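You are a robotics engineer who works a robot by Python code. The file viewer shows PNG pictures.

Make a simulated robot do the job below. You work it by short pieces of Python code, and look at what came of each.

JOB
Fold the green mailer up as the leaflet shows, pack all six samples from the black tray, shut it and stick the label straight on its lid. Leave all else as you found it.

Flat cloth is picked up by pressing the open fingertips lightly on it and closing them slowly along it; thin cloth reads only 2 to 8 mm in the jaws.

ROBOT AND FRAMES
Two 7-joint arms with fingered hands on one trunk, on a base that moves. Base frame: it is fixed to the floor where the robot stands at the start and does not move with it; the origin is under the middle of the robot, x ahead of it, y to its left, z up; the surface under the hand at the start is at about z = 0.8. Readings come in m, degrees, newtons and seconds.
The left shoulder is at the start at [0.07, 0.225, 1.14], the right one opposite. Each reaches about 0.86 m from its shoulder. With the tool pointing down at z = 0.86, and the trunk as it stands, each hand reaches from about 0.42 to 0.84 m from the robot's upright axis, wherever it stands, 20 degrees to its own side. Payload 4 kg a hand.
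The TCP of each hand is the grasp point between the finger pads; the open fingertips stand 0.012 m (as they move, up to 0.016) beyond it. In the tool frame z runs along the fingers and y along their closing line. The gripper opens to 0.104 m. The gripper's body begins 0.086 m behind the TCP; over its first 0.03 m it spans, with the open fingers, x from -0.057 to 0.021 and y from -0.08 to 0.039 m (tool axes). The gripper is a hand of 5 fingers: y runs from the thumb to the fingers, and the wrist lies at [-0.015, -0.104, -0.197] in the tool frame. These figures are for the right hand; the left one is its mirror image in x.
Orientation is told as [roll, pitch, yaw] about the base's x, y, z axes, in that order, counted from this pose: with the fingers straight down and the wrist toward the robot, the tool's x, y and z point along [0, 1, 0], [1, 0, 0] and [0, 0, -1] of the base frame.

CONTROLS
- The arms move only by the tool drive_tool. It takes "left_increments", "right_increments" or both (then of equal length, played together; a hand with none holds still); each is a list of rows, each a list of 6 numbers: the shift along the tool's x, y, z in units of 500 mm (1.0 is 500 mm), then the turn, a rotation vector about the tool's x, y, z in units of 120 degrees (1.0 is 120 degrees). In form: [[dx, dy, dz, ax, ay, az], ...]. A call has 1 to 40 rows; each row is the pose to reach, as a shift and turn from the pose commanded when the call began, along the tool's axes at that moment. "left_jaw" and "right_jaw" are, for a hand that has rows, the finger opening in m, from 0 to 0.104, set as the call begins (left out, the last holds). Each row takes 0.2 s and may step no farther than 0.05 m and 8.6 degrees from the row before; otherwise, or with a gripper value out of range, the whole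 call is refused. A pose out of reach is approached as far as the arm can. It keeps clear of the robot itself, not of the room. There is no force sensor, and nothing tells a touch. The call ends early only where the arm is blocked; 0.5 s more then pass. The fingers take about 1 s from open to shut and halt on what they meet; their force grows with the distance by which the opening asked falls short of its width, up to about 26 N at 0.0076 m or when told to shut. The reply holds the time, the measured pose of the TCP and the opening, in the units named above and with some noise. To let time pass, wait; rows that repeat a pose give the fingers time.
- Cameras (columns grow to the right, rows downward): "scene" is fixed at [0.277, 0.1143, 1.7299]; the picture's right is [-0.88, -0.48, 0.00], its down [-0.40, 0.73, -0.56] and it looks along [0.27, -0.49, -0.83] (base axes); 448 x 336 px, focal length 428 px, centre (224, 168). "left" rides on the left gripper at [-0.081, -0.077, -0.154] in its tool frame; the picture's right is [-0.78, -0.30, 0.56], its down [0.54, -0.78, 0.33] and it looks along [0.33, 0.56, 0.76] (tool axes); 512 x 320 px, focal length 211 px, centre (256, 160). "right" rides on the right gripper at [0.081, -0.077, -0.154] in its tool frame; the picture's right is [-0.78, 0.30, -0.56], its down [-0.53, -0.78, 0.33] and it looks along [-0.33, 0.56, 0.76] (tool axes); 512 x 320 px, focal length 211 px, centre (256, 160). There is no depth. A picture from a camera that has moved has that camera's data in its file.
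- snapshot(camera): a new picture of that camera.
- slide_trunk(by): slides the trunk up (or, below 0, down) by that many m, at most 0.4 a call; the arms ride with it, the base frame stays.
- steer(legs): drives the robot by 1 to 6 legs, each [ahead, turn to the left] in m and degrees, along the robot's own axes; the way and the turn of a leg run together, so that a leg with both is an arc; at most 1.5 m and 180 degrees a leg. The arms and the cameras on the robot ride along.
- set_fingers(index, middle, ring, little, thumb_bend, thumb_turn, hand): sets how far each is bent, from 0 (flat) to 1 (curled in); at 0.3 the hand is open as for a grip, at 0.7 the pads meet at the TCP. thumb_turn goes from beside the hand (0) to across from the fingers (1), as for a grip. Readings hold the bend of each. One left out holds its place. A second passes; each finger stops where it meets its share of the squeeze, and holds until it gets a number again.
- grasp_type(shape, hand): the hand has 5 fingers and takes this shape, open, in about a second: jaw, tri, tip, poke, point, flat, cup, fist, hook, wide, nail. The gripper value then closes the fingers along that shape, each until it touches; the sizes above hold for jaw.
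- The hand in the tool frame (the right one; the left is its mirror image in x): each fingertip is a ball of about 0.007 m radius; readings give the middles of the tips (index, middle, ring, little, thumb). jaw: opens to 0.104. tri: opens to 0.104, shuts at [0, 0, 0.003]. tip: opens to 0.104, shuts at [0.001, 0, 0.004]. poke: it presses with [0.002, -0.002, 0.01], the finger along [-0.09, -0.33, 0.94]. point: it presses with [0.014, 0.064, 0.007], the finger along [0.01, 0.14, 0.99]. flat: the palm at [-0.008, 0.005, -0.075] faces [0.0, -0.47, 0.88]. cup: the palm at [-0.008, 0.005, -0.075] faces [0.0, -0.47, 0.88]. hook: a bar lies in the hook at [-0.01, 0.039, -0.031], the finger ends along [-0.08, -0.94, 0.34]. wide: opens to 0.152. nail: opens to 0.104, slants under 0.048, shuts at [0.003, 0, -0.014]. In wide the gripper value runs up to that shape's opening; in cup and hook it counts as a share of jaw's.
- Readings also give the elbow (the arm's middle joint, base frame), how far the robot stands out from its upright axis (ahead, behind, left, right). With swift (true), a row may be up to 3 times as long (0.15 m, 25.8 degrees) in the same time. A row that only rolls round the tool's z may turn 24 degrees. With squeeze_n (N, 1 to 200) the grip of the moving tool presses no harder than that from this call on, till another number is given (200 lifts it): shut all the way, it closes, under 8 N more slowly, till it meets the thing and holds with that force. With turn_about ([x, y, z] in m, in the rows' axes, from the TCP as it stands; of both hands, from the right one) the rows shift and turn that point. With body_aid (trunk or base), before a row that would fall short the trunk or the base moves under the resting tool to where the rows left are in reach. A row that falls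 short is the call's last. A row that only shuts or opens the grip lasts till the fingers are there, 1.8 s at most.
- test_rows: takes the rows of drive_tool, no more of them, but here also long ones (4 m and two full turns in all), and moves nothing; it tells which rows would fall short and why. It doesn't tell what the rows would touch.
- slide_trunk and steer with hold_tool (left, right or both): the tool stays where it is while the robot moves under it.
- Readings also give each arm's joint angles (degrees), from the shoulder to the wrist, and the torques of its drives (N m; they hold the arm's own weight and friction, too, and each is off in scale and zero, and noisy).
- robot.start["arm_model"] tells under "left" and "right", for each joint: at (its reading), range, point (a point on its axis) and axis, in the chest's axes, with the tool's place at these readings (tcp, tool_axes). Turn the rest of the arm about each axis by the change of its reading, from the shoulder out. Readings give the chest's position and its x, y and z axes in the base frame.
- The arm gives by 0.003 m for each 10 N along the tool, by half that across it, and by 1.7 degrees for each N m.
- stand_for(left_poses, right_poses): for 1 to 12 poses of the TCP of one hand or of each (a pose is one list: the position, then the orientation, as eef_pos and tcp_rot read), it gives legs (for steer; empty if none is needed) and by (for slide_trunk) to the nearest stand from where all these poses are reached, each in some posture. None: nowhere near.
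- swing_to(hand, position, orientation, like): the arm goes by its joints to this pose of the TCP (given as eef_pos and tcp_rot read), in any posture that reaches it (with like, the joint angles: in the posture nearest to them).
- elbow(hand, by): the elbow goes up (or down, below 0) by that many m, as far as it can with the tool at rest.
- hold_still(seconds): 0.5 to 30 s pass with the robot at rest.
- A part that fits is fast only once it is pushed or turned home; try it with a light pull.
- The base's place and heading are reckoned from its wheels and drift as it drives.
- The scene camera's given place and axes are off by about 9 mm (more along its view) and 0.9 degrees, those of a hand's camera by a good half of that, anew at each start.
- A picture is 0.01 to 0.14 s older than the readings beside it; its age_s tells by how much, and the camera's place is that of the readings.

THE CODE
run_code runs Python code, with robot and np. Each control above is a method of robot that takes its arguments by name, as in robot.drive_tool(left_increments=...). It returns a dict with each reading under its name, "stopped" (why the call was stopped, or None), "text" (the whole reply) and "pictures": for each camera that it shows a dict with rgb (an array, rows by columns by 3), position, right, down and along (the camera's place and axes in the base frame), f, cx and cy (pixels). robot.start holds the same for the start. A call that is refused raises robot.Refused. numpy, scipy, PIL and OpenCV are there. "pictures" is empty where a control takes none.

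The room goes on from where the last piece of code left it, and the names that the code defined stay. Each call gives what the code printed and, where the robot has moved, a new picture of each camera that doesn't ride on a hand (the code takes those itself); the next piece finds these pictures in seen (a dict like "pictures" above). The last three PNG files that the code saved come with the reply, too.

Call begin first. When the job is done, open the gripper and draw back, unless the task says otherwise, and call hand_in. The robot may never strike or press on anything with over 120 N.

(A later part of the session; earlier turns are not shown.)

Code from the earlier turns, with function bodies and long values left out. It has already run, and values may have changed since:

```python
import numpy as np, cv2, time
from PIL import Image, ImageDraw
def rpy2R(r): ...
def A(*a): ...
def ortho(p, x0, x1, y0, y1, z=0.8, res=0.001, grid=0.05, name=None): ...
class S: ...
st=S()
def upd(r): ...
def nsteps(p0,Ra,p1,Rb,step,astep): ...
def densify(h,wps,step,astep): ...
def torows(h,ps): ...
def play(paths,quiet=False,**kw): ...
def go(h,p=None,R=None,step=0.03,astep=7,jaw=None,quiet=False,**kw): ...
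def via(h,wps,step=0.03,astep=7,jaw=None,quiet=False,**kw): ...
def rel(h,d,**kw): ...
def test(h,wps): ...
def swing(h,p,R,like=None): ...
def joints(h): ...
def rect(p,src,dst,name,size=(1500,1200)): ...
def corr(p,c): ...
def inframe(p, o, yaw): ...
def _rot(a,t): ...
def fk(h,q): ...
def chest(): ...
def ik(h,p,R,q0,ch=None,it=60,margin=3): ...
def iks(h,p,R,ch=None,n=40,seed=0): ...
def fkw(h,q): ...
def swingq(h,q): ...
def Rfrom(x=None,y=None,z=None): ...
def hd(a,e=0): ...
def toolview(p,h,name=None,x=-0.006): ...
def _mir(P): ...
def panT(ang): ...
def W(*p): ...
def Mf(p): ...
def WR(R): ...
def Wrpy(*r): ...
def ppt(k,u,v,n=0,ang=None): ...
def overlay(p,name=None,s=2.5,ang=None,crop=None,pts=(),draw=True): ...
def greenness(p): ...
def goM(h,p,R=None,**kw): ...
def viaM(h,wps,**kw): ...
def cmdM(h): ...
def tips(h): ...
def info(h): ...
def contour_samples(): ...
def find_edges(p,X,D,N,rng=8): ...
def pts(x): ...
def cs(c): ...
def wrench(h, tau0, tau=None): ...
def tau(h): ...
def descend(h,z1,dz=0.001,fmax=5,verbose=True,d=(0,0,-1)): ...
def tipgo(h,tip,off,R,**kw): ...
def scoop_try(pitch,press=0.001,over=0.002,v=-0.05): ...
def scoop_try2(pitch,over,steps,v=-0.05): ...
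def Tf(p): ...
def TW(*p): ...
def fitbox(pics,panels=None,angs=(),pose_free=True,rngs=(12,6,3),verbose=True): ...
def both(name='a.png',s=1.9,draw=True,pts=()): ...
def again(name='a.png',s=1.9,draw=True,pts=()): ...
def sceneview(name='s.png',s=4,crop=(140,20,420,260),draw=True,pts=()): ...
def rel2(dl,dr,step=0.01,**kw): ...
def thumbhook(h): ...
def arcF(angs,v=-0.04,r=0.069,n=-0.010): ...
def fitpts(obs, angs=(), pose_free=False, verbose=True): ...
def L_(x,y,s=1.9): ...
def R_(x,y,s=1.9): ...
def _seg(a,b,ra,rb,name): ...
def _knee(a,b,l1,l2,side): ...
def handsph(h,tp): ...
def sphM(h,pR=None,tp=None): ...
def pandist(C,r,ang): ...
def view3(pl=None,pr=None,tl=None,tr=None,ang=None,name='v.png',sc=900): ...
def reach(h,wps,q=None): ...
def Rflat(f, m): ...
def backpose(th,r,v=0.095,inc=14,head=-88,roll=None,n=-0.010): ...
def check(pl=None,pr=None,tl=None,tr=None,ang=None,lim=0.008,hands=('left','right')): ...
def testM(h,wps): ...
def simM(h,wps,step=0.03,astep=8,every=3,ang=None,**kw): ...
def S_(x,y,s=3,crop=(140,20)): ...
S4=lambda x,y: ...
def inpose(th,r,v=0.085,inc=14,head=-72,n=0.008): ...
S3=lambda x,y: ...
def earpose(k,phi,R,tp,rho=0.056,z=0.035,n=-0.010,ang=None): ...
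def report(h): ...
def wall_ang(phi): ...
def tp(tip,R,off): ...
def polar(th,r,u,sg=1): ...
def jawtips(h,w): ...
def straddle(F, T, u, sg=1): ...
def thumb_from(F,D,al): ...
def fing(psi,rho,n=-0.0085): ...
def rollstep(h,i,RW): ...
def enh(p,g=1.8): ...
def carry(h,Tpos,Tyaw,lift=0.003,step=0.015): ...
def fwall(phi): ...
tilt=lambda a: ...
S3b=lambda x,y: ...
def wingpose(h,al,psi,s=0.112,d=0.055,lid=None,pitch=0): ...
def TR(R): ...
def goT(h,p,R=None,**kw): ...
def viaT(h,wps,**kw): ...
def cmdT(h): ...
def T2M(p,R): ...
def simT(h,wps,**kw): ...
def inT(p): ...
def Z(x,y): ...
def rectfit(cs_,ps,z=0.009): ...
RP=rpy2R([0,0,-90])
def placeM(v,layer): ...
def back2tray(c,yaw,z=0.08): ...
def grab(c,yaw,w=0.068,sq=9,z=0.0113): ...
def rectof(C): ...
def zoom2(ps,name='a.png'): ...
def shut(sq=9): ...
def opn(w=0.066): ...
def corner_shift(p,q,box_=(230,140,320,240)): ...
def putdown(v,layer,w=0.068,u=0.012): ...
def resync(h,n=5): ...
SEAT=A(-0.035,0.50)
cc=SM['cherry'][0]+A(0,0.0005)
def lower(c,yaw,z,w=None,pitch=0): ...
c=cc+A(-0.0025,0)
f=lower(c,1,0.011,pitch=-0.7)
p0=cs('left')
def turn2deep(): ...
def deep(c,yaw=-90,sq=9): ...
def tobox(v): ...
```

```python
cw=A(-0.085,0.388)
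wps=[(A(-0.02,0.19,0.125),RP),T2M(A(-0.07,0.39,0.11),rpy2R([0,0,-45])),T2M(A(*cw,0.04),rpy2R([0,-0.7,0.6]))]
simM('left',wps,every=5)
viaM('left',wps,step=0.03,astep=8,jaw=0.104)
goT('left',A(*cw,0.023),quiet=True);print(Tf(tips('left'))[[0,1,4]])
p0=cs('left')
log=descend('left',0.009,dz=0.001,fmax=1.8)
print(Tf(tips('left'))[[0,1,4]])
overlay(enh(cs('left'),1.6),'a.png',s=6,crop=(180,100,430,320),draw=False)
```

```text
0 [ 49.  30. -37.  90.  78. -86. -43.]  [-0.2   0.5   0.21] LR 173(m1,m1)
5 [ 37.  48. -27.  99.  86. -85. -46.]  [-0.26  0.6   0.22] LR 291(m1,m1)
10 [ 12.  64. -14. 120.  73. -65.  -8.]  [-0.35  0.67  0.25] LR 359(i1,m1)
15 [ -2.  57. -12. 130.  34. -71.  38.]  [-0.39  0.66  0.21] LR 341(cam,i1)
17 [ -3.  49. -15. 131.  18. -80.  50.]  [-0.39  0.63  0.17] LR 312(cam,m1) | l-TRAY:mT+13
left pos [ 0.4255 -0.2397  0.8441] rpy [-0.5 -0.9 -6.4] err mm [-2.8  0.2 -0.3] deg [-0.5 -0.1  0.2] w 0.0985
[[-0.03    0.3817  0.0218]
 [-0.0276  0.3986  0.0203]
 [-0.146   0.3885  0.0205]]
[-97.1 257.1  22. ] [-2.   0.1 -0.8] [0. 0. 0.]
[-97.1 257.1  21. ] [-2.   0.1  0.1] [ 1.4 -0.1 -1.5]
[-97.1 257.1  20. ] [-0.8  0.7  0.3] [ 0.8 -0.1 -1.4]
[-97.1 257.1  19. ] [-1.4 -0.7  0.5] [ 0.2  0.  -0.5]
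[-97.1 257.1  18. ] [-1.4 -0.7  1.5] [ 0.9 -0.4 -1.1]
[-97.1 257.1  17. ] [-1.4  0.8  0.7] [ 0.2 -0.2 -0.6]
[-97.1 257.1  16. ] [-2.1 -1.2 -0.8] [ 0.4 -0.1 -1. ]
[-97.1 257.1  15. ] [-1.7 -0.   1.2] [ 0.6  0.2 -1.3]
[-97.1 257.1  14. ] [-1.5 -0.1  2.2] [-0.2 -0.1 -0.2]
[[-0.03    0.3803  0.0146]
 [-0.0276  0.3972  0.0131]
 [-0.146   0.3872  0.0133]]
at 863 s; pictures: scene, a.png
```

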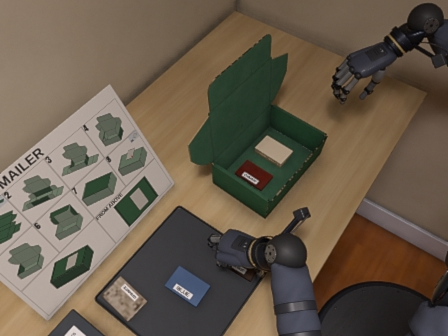

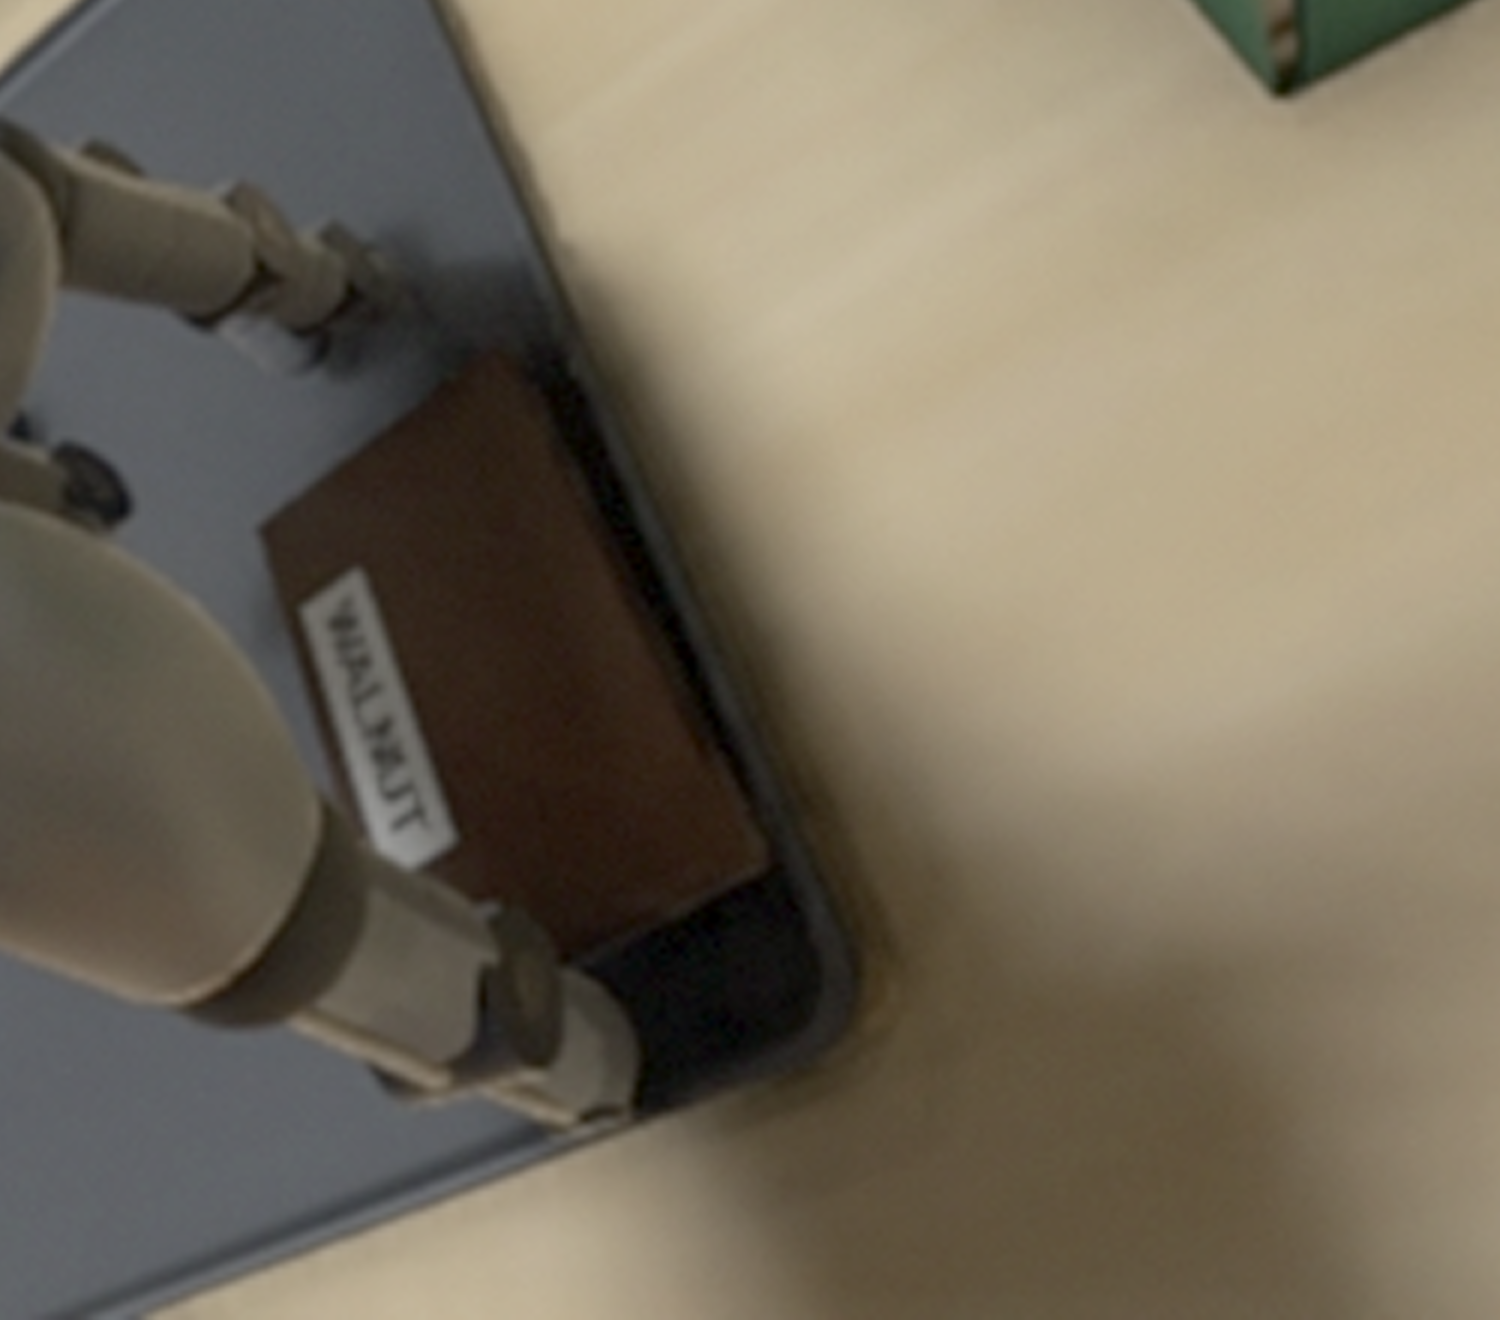

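```python
viaT('left',[(A(-0.079,0.388,0.013),None),(A(-0.074,0.388,0.011),None),(A(-0.072,0.388,0.0107),None)],step=0.003,quiet=True)
p0=cs('left');print(Tf(tips('left'))[[0,1,4]])
shut(7);p1=cs('left');print(Tf(tips('left'))[[0,1,4]])
goT('left',A(-0.07,0.396,0.023),step=0.005,quiet=True);print(st.r['left_gripper_width'])
if st.r['left_gripper_width']>0.075:
    viaT('left',[(A(SEAT[0]+0.002,SEAT[1]-0.001,0.023),rpy2R([0,-0.7,0])),(A(SEAT[0]+0.002,SEAT[1]-0.001,0.019),None)],step=0.012)
zoom2([p0,p1,cs('left')])
```

```text
[[-0.0174  0.3822  0.0095]
 [-0.0149  0.3991  0.008 ]
 [-0.1335  0.3898  0.0084]]
shut 0.0879
[[-0.0228  0.3827  0.0071]
 [-0.0283  0.3994  0.0081]
 [-0.1237  0.3884  0.0057]]
0.0878
left pos [ 0.4951 -0.1364  0.8243] rpy [-0.4 -0.9 -7.2] err mm [ 1.2 -0.1  0.9] deg [-0.4 -0.1  0. ] w 0.0878
at 870 s; pictures: scene, a.png
```

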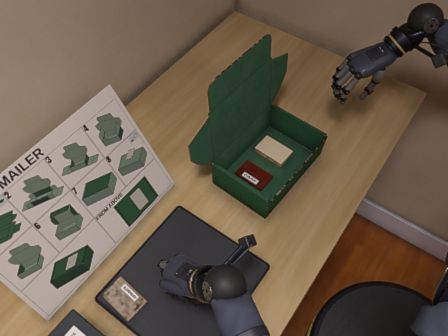

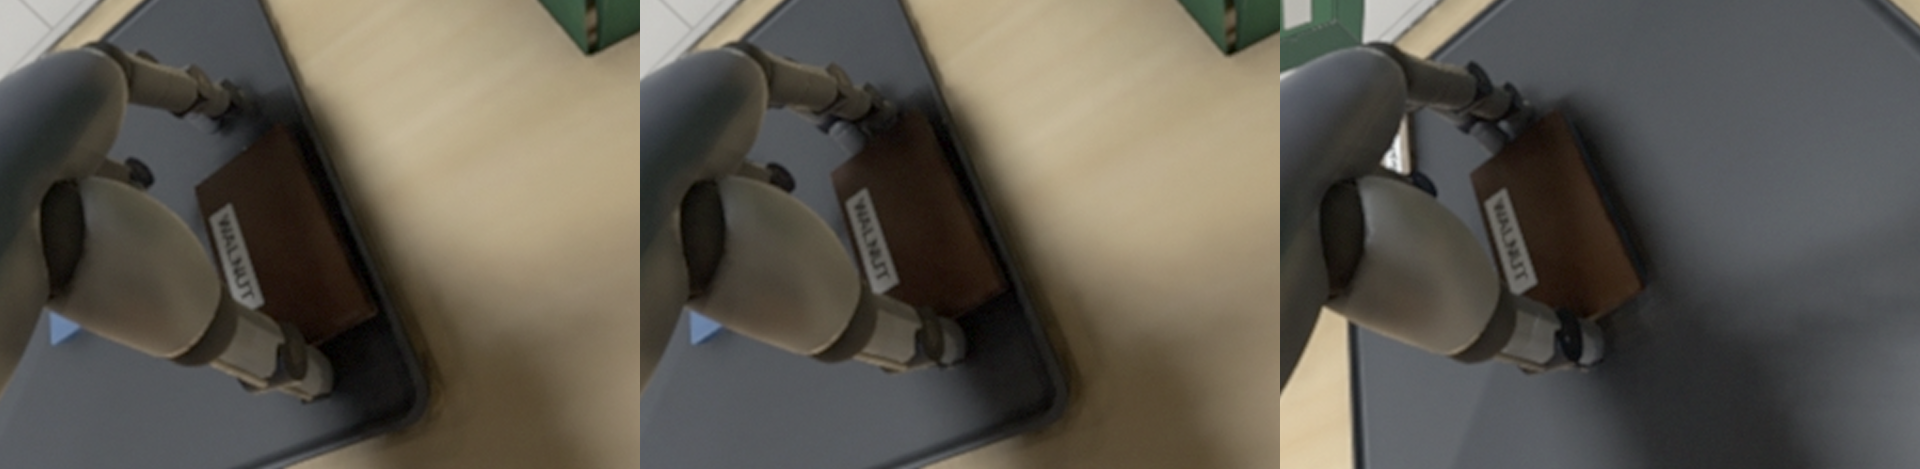

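```python
opn(0.103);turn2deep()
```

```text
left pos [ 0.4915 -0.135   0.8489] rpy [  0.1  -0.1 -97.6] err mm [-0.5  0.1 -0.5] deg [-0.1 -0.1 -0.4] w 0.0675
at 875 s; pictures: scene, o.png
```

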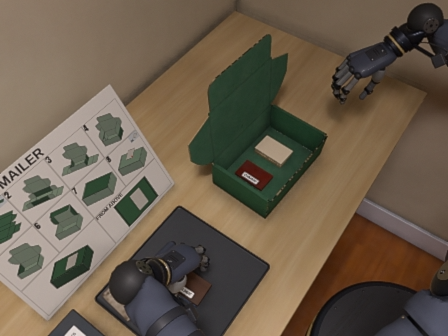

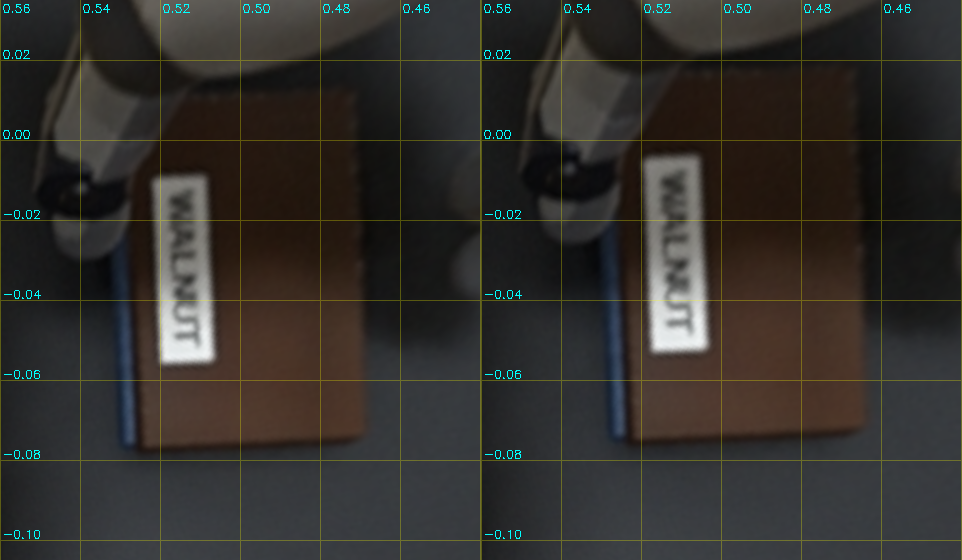

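```python
if deep(A(-0.032,0.4975),yaw=-88) and tobox(0.044):
    putdown(0.044,1)
both('a.png',draw=False)
cg=A(0.051,0.6005)
wps=[(A(-0.02,0.19,0.125),RP),T2M(A(-0.03,0.46,0.11),rpy2R([0,0,-45])),T2M(A(*cg,0.045),rpy2R([0,-0.7,-5]))]
simM('left',wps+[T2M(A(*cg,0.015),rpy2R([0,-0.7,-5]))],every=5)
C,r,n=sphM('left',T2M(A(*cg,0.012),rpy2R([0,-0.7,-5])));T_=Tf(W(C))
d=np.linalg.norm(np.maximum(0,np.maximum(A(-0.035,0.68,-1)-T_,T_-A(0.112,0.80,0.075))),axis=1)-r;print('dispenser',d.min(),n[d.argmin()])
```

```text
lower F [0.5 0.7 0.6] [-0.2  1.   1.6]
shut 0.05
0.0494
carried w 0.0488
down at [0.012  0.044  0.0135] [0.  1.  0.8 1.1 1.3 1.1 0.5 3. ] w 0.0494
open 0.0679
0 [ 49.  31. -38.  90.  78. -86. -43.]  [-0.2   0.5   0.21] LR 172(m1,m1)
5 [ 37.  49. -27.  97.  87. -85. -47.]  [-0.26  0.6   0.23] LR 301(m1,m1)
10 [ 11.  68. -10. 109.  83. -63. -22.]  [-0.35  0.68  0.27] LR 422(i1,m1)
15 [  1.  69.  -5.  97.  68. -51.   2.]  [-0.37  0.69  0.28] LR 497(cam,m1)
18 [  6.  63.  -9.  86.  58. -49.   8.]  [-0.36  0.67  0.24] LR 521(cam,m1) | l-table:tT+8 | l-TRAY:iT-7
dispenser 0.028486226357541333 l1
at 896 s; pictures: scene, b.png, a.png
```

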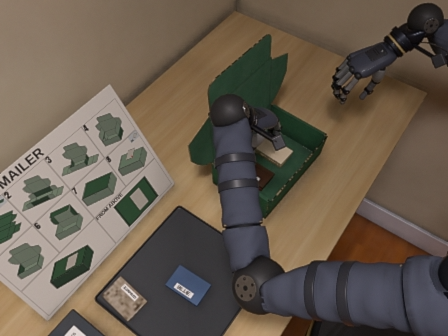

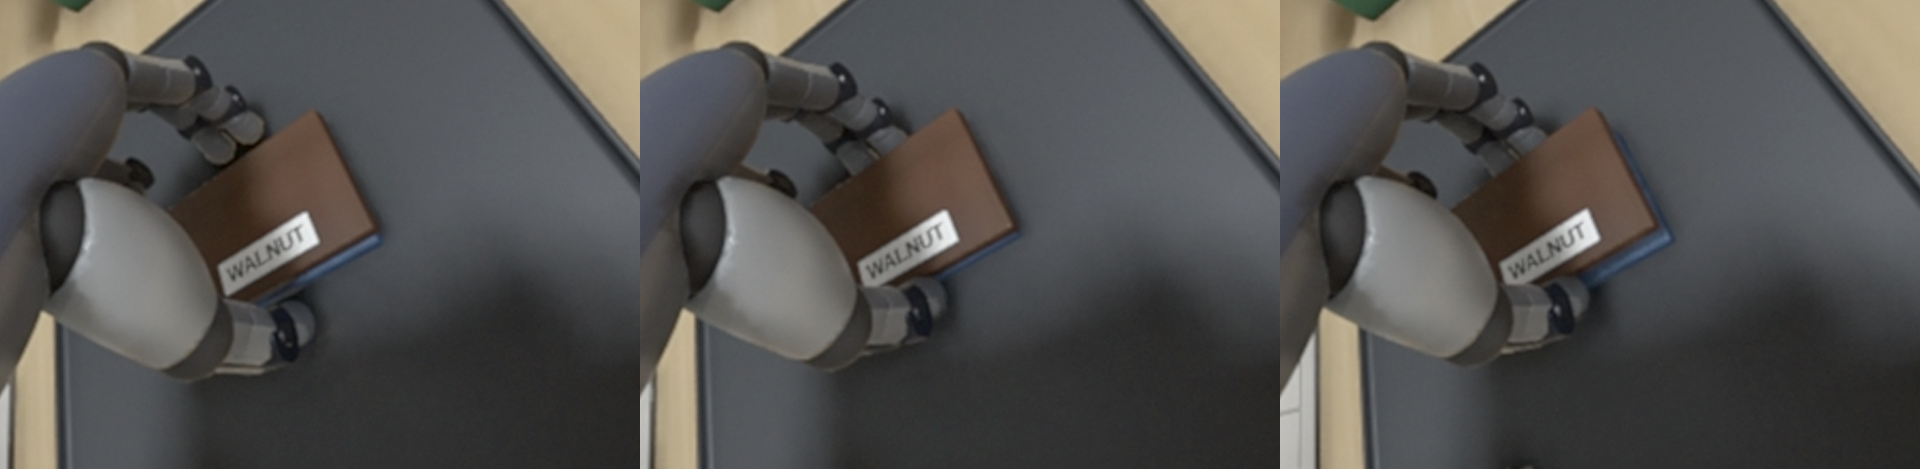

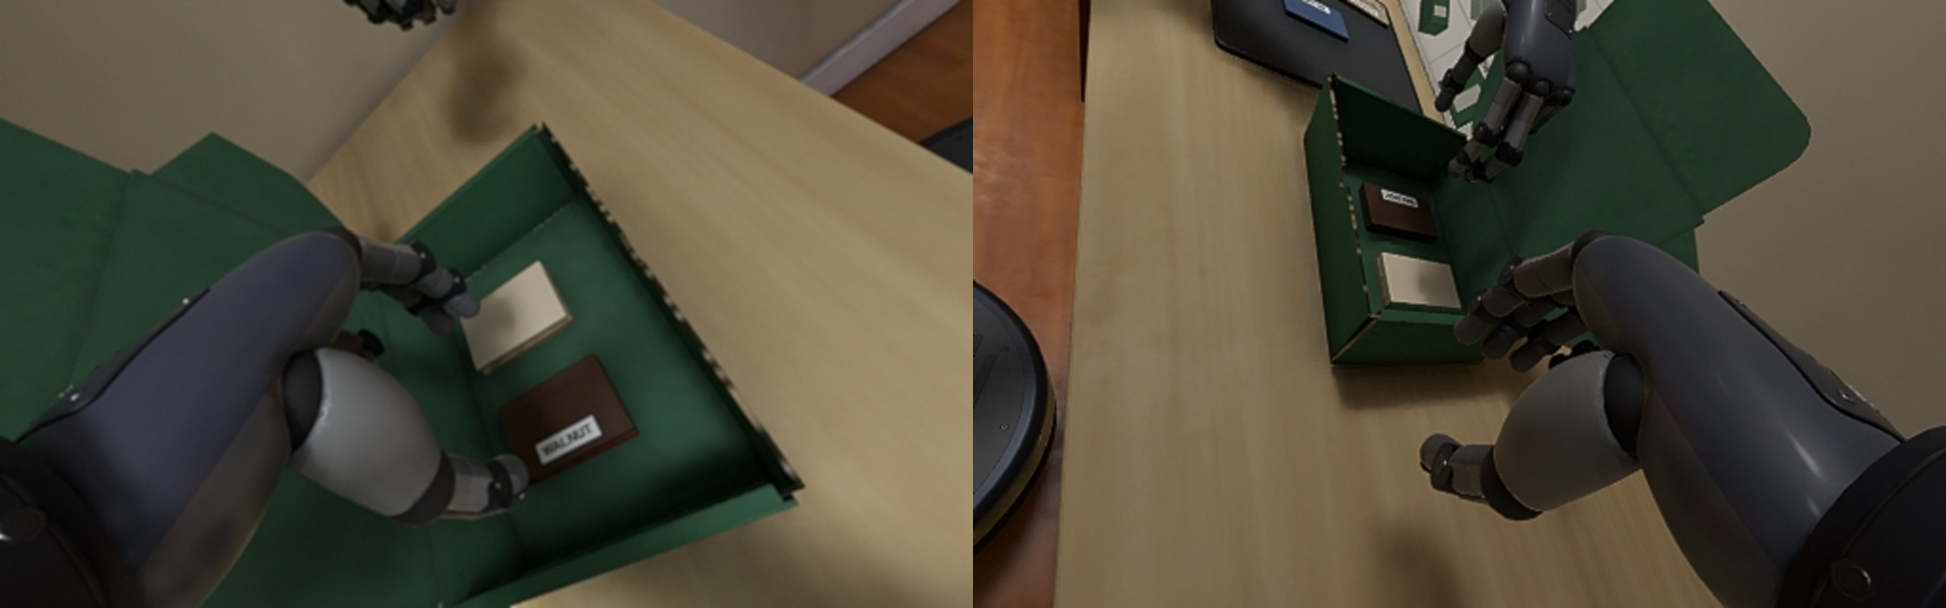

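```python
cg=A(0.055,0.6005)
wps=[(A(-0.02,0.19,0.125),RP),T2M(A(-0.03,0.46,0.11),rpy2R([0,0,-45])),T2M(A(*cg,0.045),rpy2R([0,-0.7,-5]))]
viaM('left',wps,step=0.03,astep=8,jaw=0.102)
goT('left',A(*cg,0.023),quiet=True);print(Tf(tips('left'))[[0,1,4]])
log=descend('left',0.010,dz=0.001,fmax=2.0)
print(Tf(tips('left'))[[0,1,4]])
overlay(enh(cs('left'),1.6),'a.png',s=6,crop=(180,100,430,320),draw=False)
```

```text
left pos [ 0.5925 -0.0458  0.8475] rpy [ -0.5  -0.9 -12.4] err mm [-1.4  0.9 -1.9] deg [-0.5 -0.1 -0.2] w 0.0983
[[ 0.1126  0.5868  0.0201]
 [ 0.1138  0.6048  0.0192]
 [-0.004   0.6066  0.0187]]
[ 30.6 477.2  22. ] [-1.3  0.2 -0.2] [0. 0. 0.]
[ 30.6 477.2  21. ] [-0.5  1.3 -0.9] [-0.5  0.2  0.2]
[ 30.6 477.2  20. ] [-0.5  1.2  0.2] [ 1.5  0.4 -1.9]
[ 30.6 477.2  19. ] [-0.5  0.2  0.4] [0.  0.6 0.4]
[ 30.6 477.2  18. ] [-1.2  0.4  0. ] [ 0.6  0.1 -0.9]
[ 30.6 477.2  17. ] [-0.8  1.2 -2. ] [-0.   0.  -0.4]
[ 30.6 477.2  16. ] [-1.4  0.9  0.6] [-0.6  0.   1.2]
[ 30.6 477.2  15. ] [-1.3  0.9  1.5] [-0.3  0.   2.3]
[[ 0.1112  0.587   0.0149]
 [ 0.1123  0.6049  0.014 ]
 [-0.0054  0.607   0.0133]]
at 904 s; pictures: scene, a.png
```

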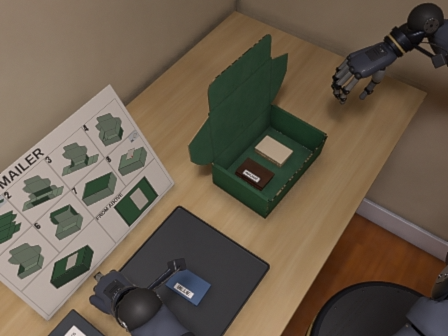

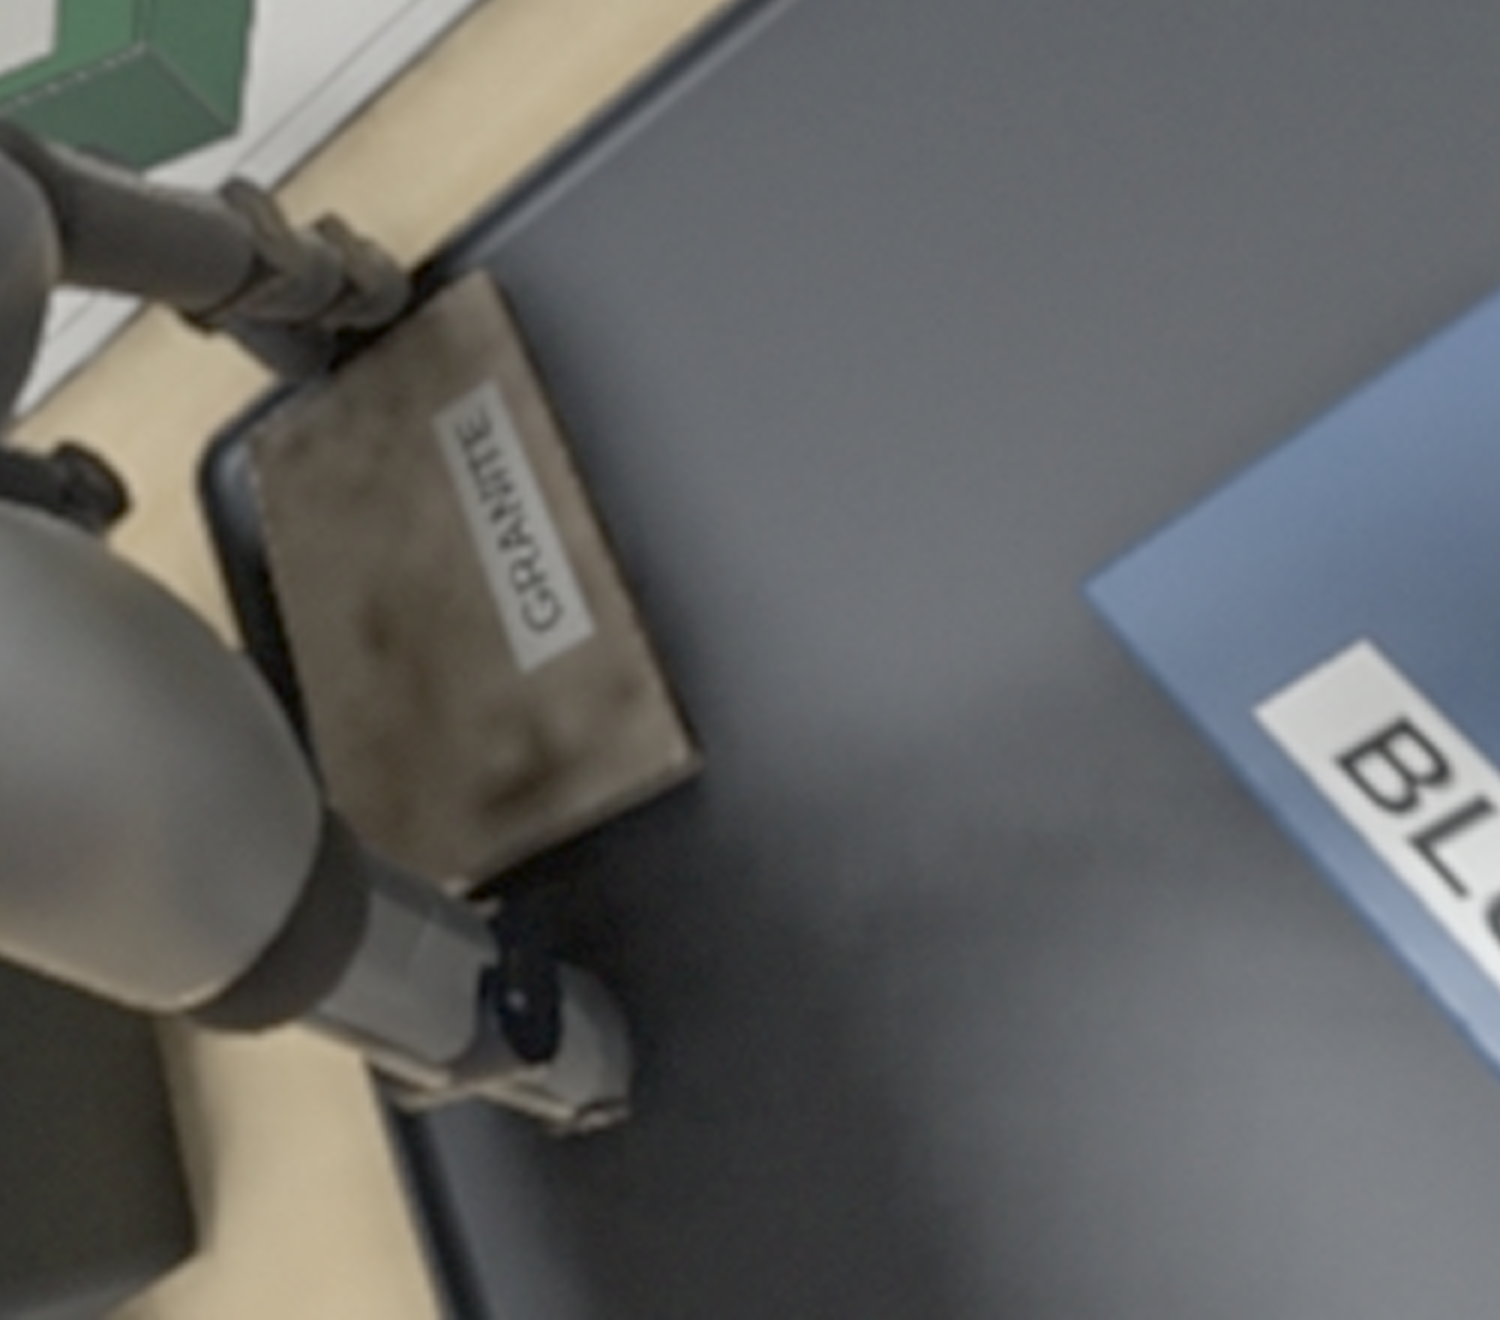

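```python
goT('left',A(0.055,0.6005,0.0168),quiet=True);t0=tau('left');ps=[]
for x,z in ((0.049,0.0168),(0.044,0.0155),(0.040,0.013)):
    goT('left',A(x,0.601,z),step=0.003,quiet=True);F=wrench('left',t0);print(x,z,np.round(F,1));ps.append(cs('left'))
    if F[2]>6: break
zoom2(ps)
```

```text
0.049 0.0168 [-1.1 -0.   2. ]
0.044 0.0155 [-1.  -0.5  3. ]
0.04 0.013 [-0.4 -0.7  6.1]
at 907 s; pictures: scene, a.png
```

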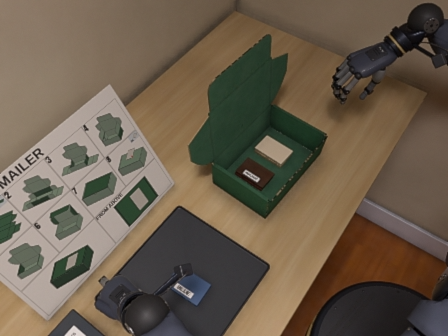

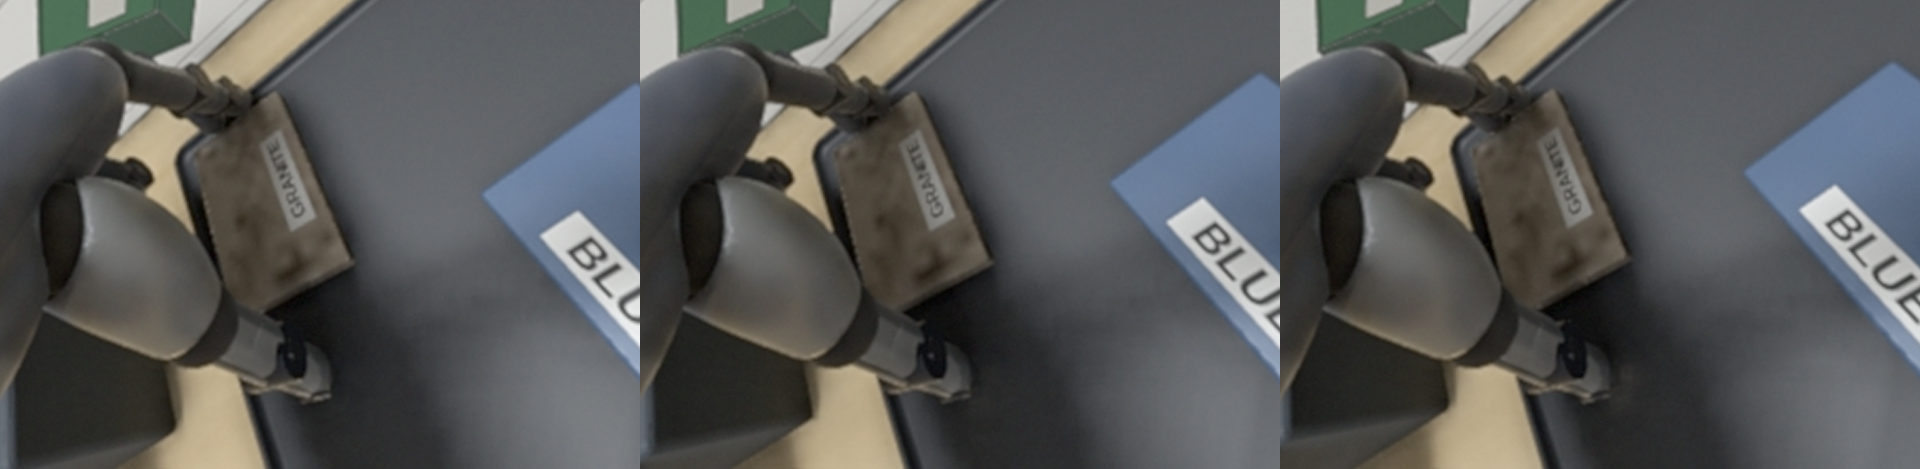

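```python
goT('left',A(0.036,0.601,0.0148),step=0.003,quiet=True)
goT('left',A(0.022,0.601,0.0148),step=0.003,quiet=True)
goT('left',A(0.024,0.601,0.04),step=0.008,quiet=True)
p=inT(cs('left'))
Image.fromarray(np.hstack([ortho(q,-0.1,0.13,0.46,0.66,z=0.0085,res=0.00033,grid=0.02) for q in (p,)])).save('o.png')
```

```text
at 910 s; pictures: scene, o.png
```

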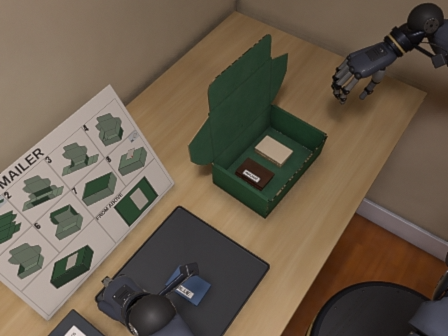

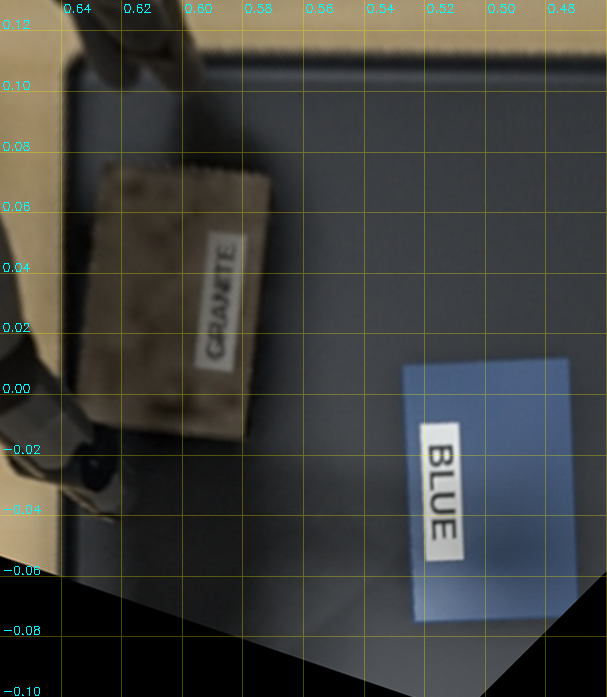

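```python
c=A(0.0315,0.602);SEAT=A(-0.0315,0.4985)
f=lower(c,-5,0.0108,pitch=-0.7);p0=cs('left')
if f<8:
    w=shut(8);p1=cs('left')
    goT('left',A(c[0]-0.005,c[1]-0.01,0.023),step=0.005,quiet=True);print(st.r['left_gripper_width'])
    if st.r['left_gripper_width']>0.075:
        viaT('left',[(A(SEAT[0]+0.001,SEAT[1]-0.001,0.023),rpy2R([0,-0.7,2.5])),(A(SEAT[0]+0.001,SEAT[1]-0.001,0.019),None)],step=0.012)
    zoom2([p0,p1,cs('left')])
    if st.r['left_gripper_width']>0.075: opn(0.103);turn2deep()
else: zoom2([p0])
```

```text
lower F [ 1.7  0.4 -2. ] [ 0.8  0.  -0.5]
shut 0.0785
0.0798
left pos [ 0.4945 -0.1383  0.824 ] rpy [-0.4 -0.9 -5.1] err mm [-1.7 -0.2  0.6] deg [-0.4 -0.2 -0.4] w 0.0798
left pos [ 0.4944 -0.1373  0.8515] rpy [  0.2   0.  -97.4] err mm [-0.9 -0.3  2.1] deg [-0.  -0.2 -0.2] w 0.0699
at 924 s; pictures: scene, a.png, o.png
```

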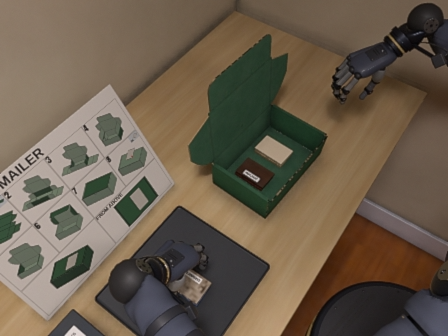

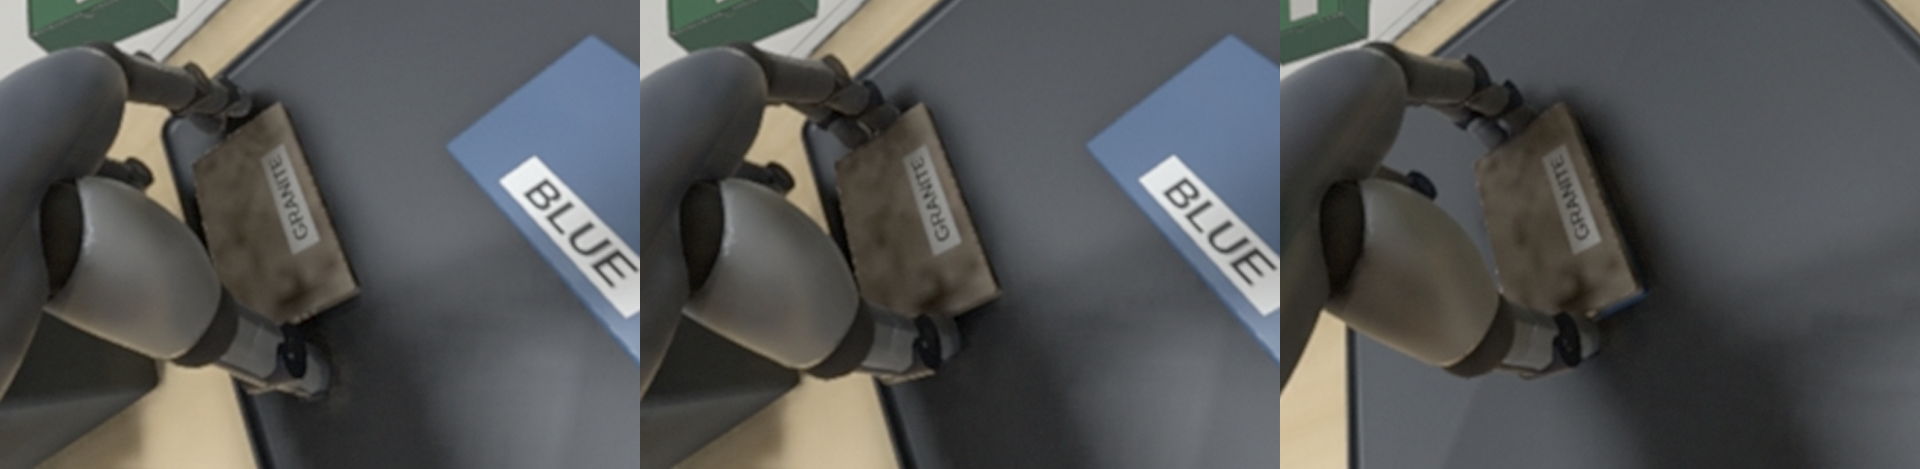

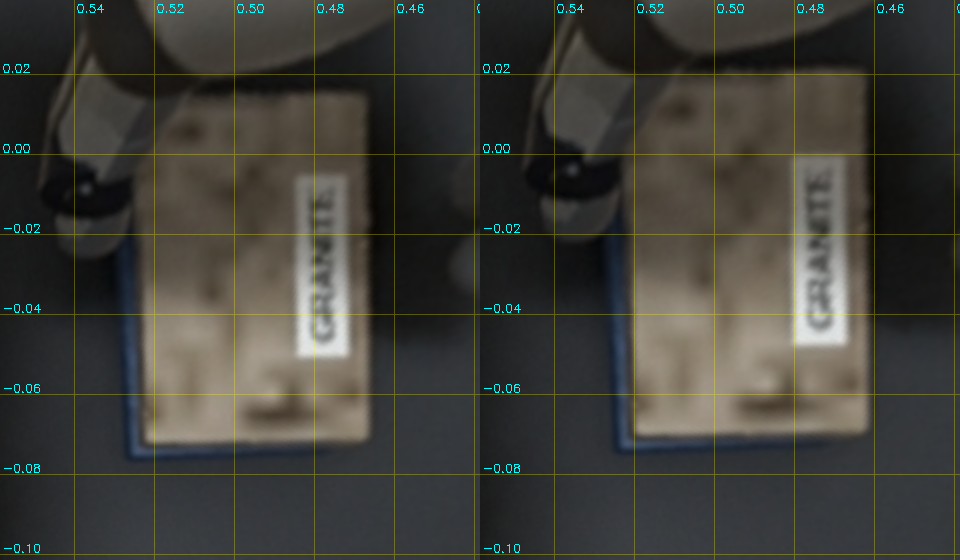

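```python
ok=deep(A(-0.028,0.4955),yaw=-89,sq=11);print(ok)
```

```text
lower F [ 0.3  0.3 -0.4] [ 0.2 -0.2 -0.9]
shut 0.0492
0.049
True
at 930 s; pictures: scene, b.png
```

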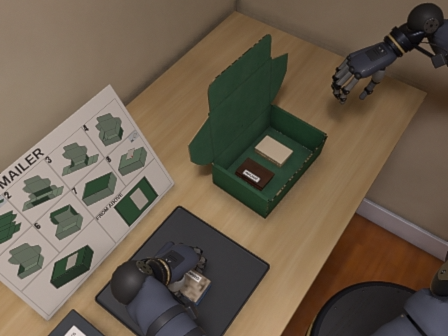

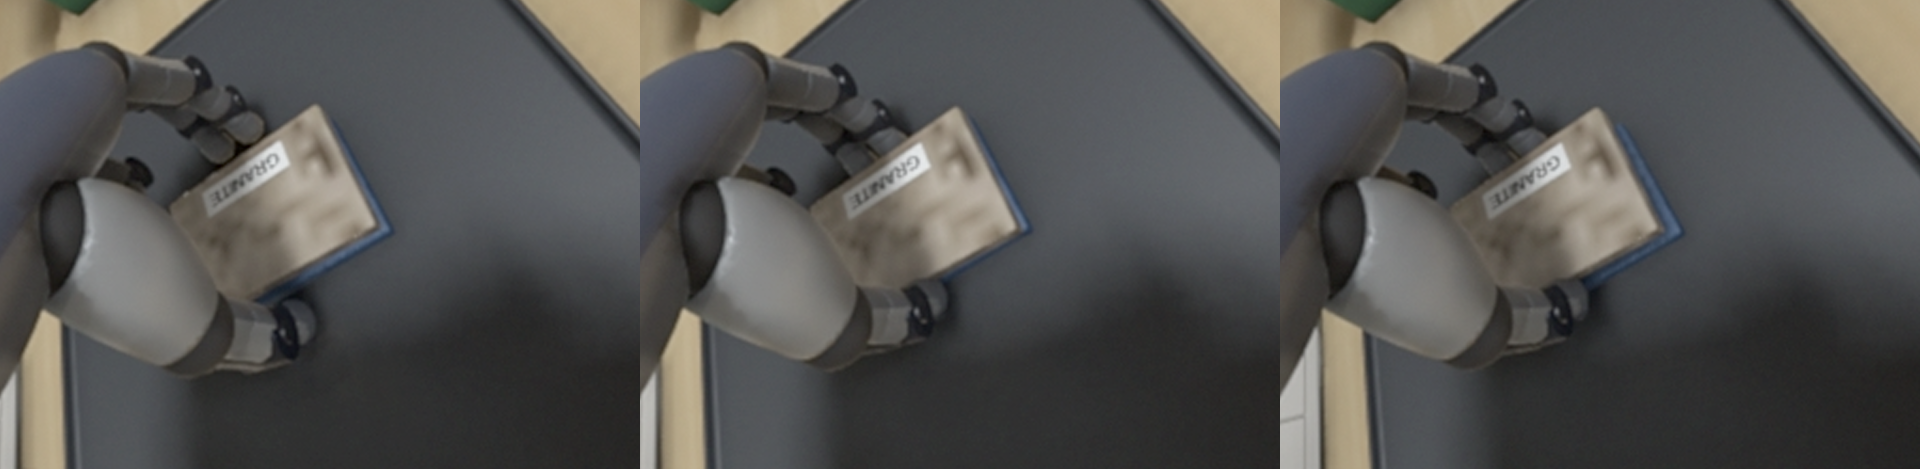

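```python
if tobox(-0.044): putdown(-0.044,2)
both('a.png',draw=False)
viaM('left',[(A(-0.02,0.2,0.125),RP),T2M(A(*SEAT,0.06),rpy2R([0,0,-90])),T2M(A(*SEAT,0.04),rpy2R([0,0,-90]))],step=0.03,jaw=0.07)
p=inT(cs('left'))
Image.fromarray(ortho(p,-0.17,0.04,0.43,0.57,z=0.0085,res=0.0003,grid=0.02)).save('o.png')
```

```text
carried w 0.0
left pos [ 0.4956 -0.1367  0.8434] rpy [  0.   -0.1 -97.3] err mm [ 0.3  0.3 -1. ] deg [-0.1  0.  -0.1] w 0.0697
at 939 s; pictures: scene, a.png, o.png
```

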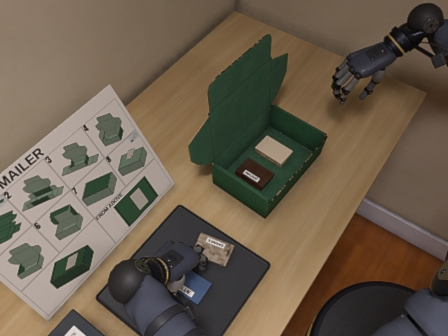

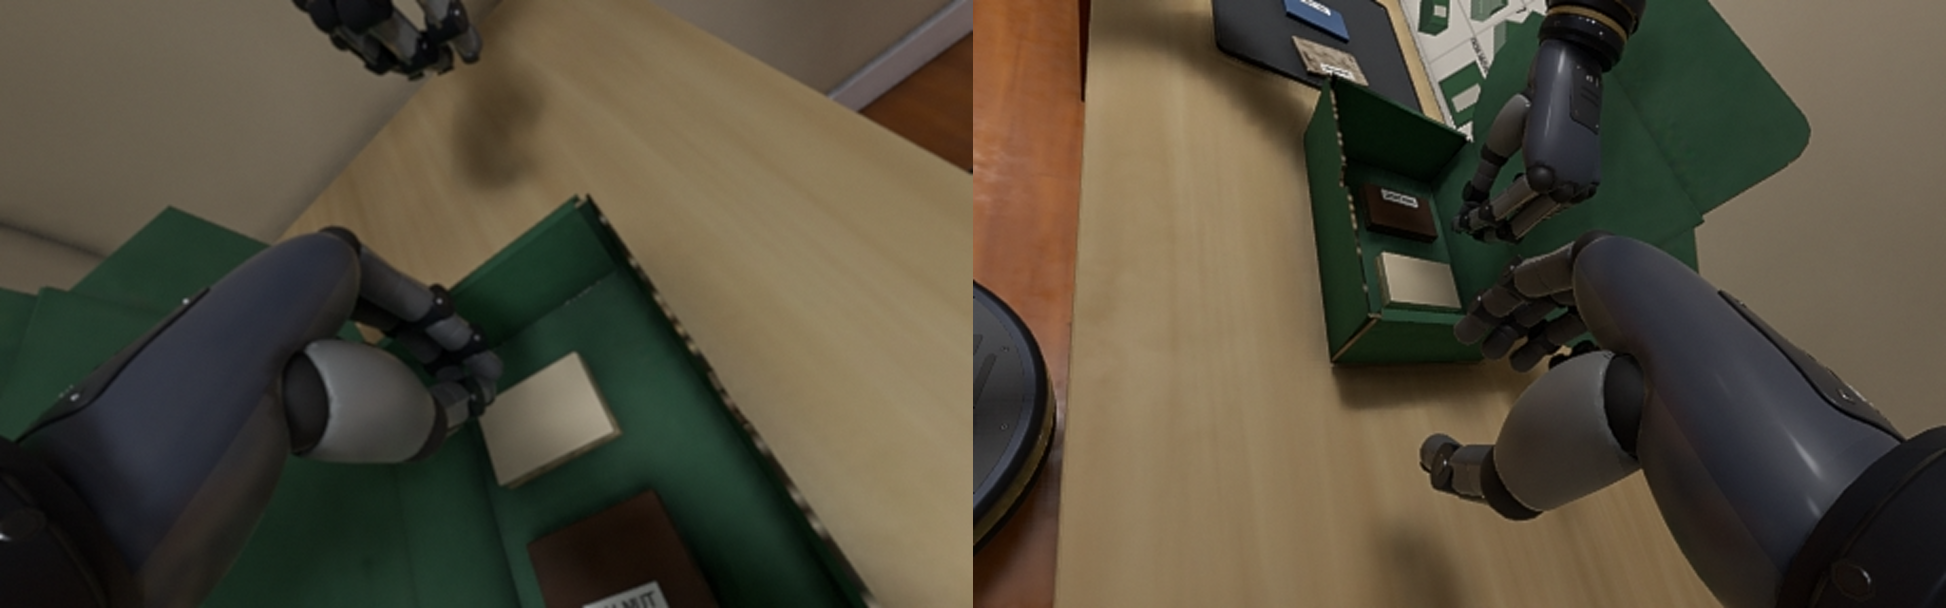

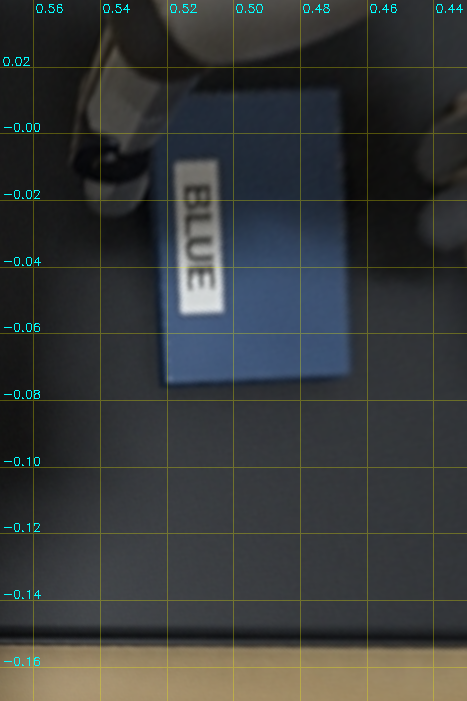

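```python
goT('left',A(-0.02,0.47,0.07),rpy2R([0,0,-70]))
p=inT(cs('left'))
Image.fromarray(np.hstack([ortho(q,-0.17,0.13,0.33,0.57,z=0.0085,res=0.0003,grid=0.02) for q in (p,)])).save('o.png')
overlay(enh(p,1.3),'a.png',s=3,draw=False)
```

```text
left pos [ 0.5025 -0.1664  0.8746] rpy [ -0.2  -0.2 -77.5] err mm [-0.6  0.3  0.2] deg [-0.2  0.2 -0.3] w 0.0697
at 941 s; pictures: scene, o.png, a.png
```

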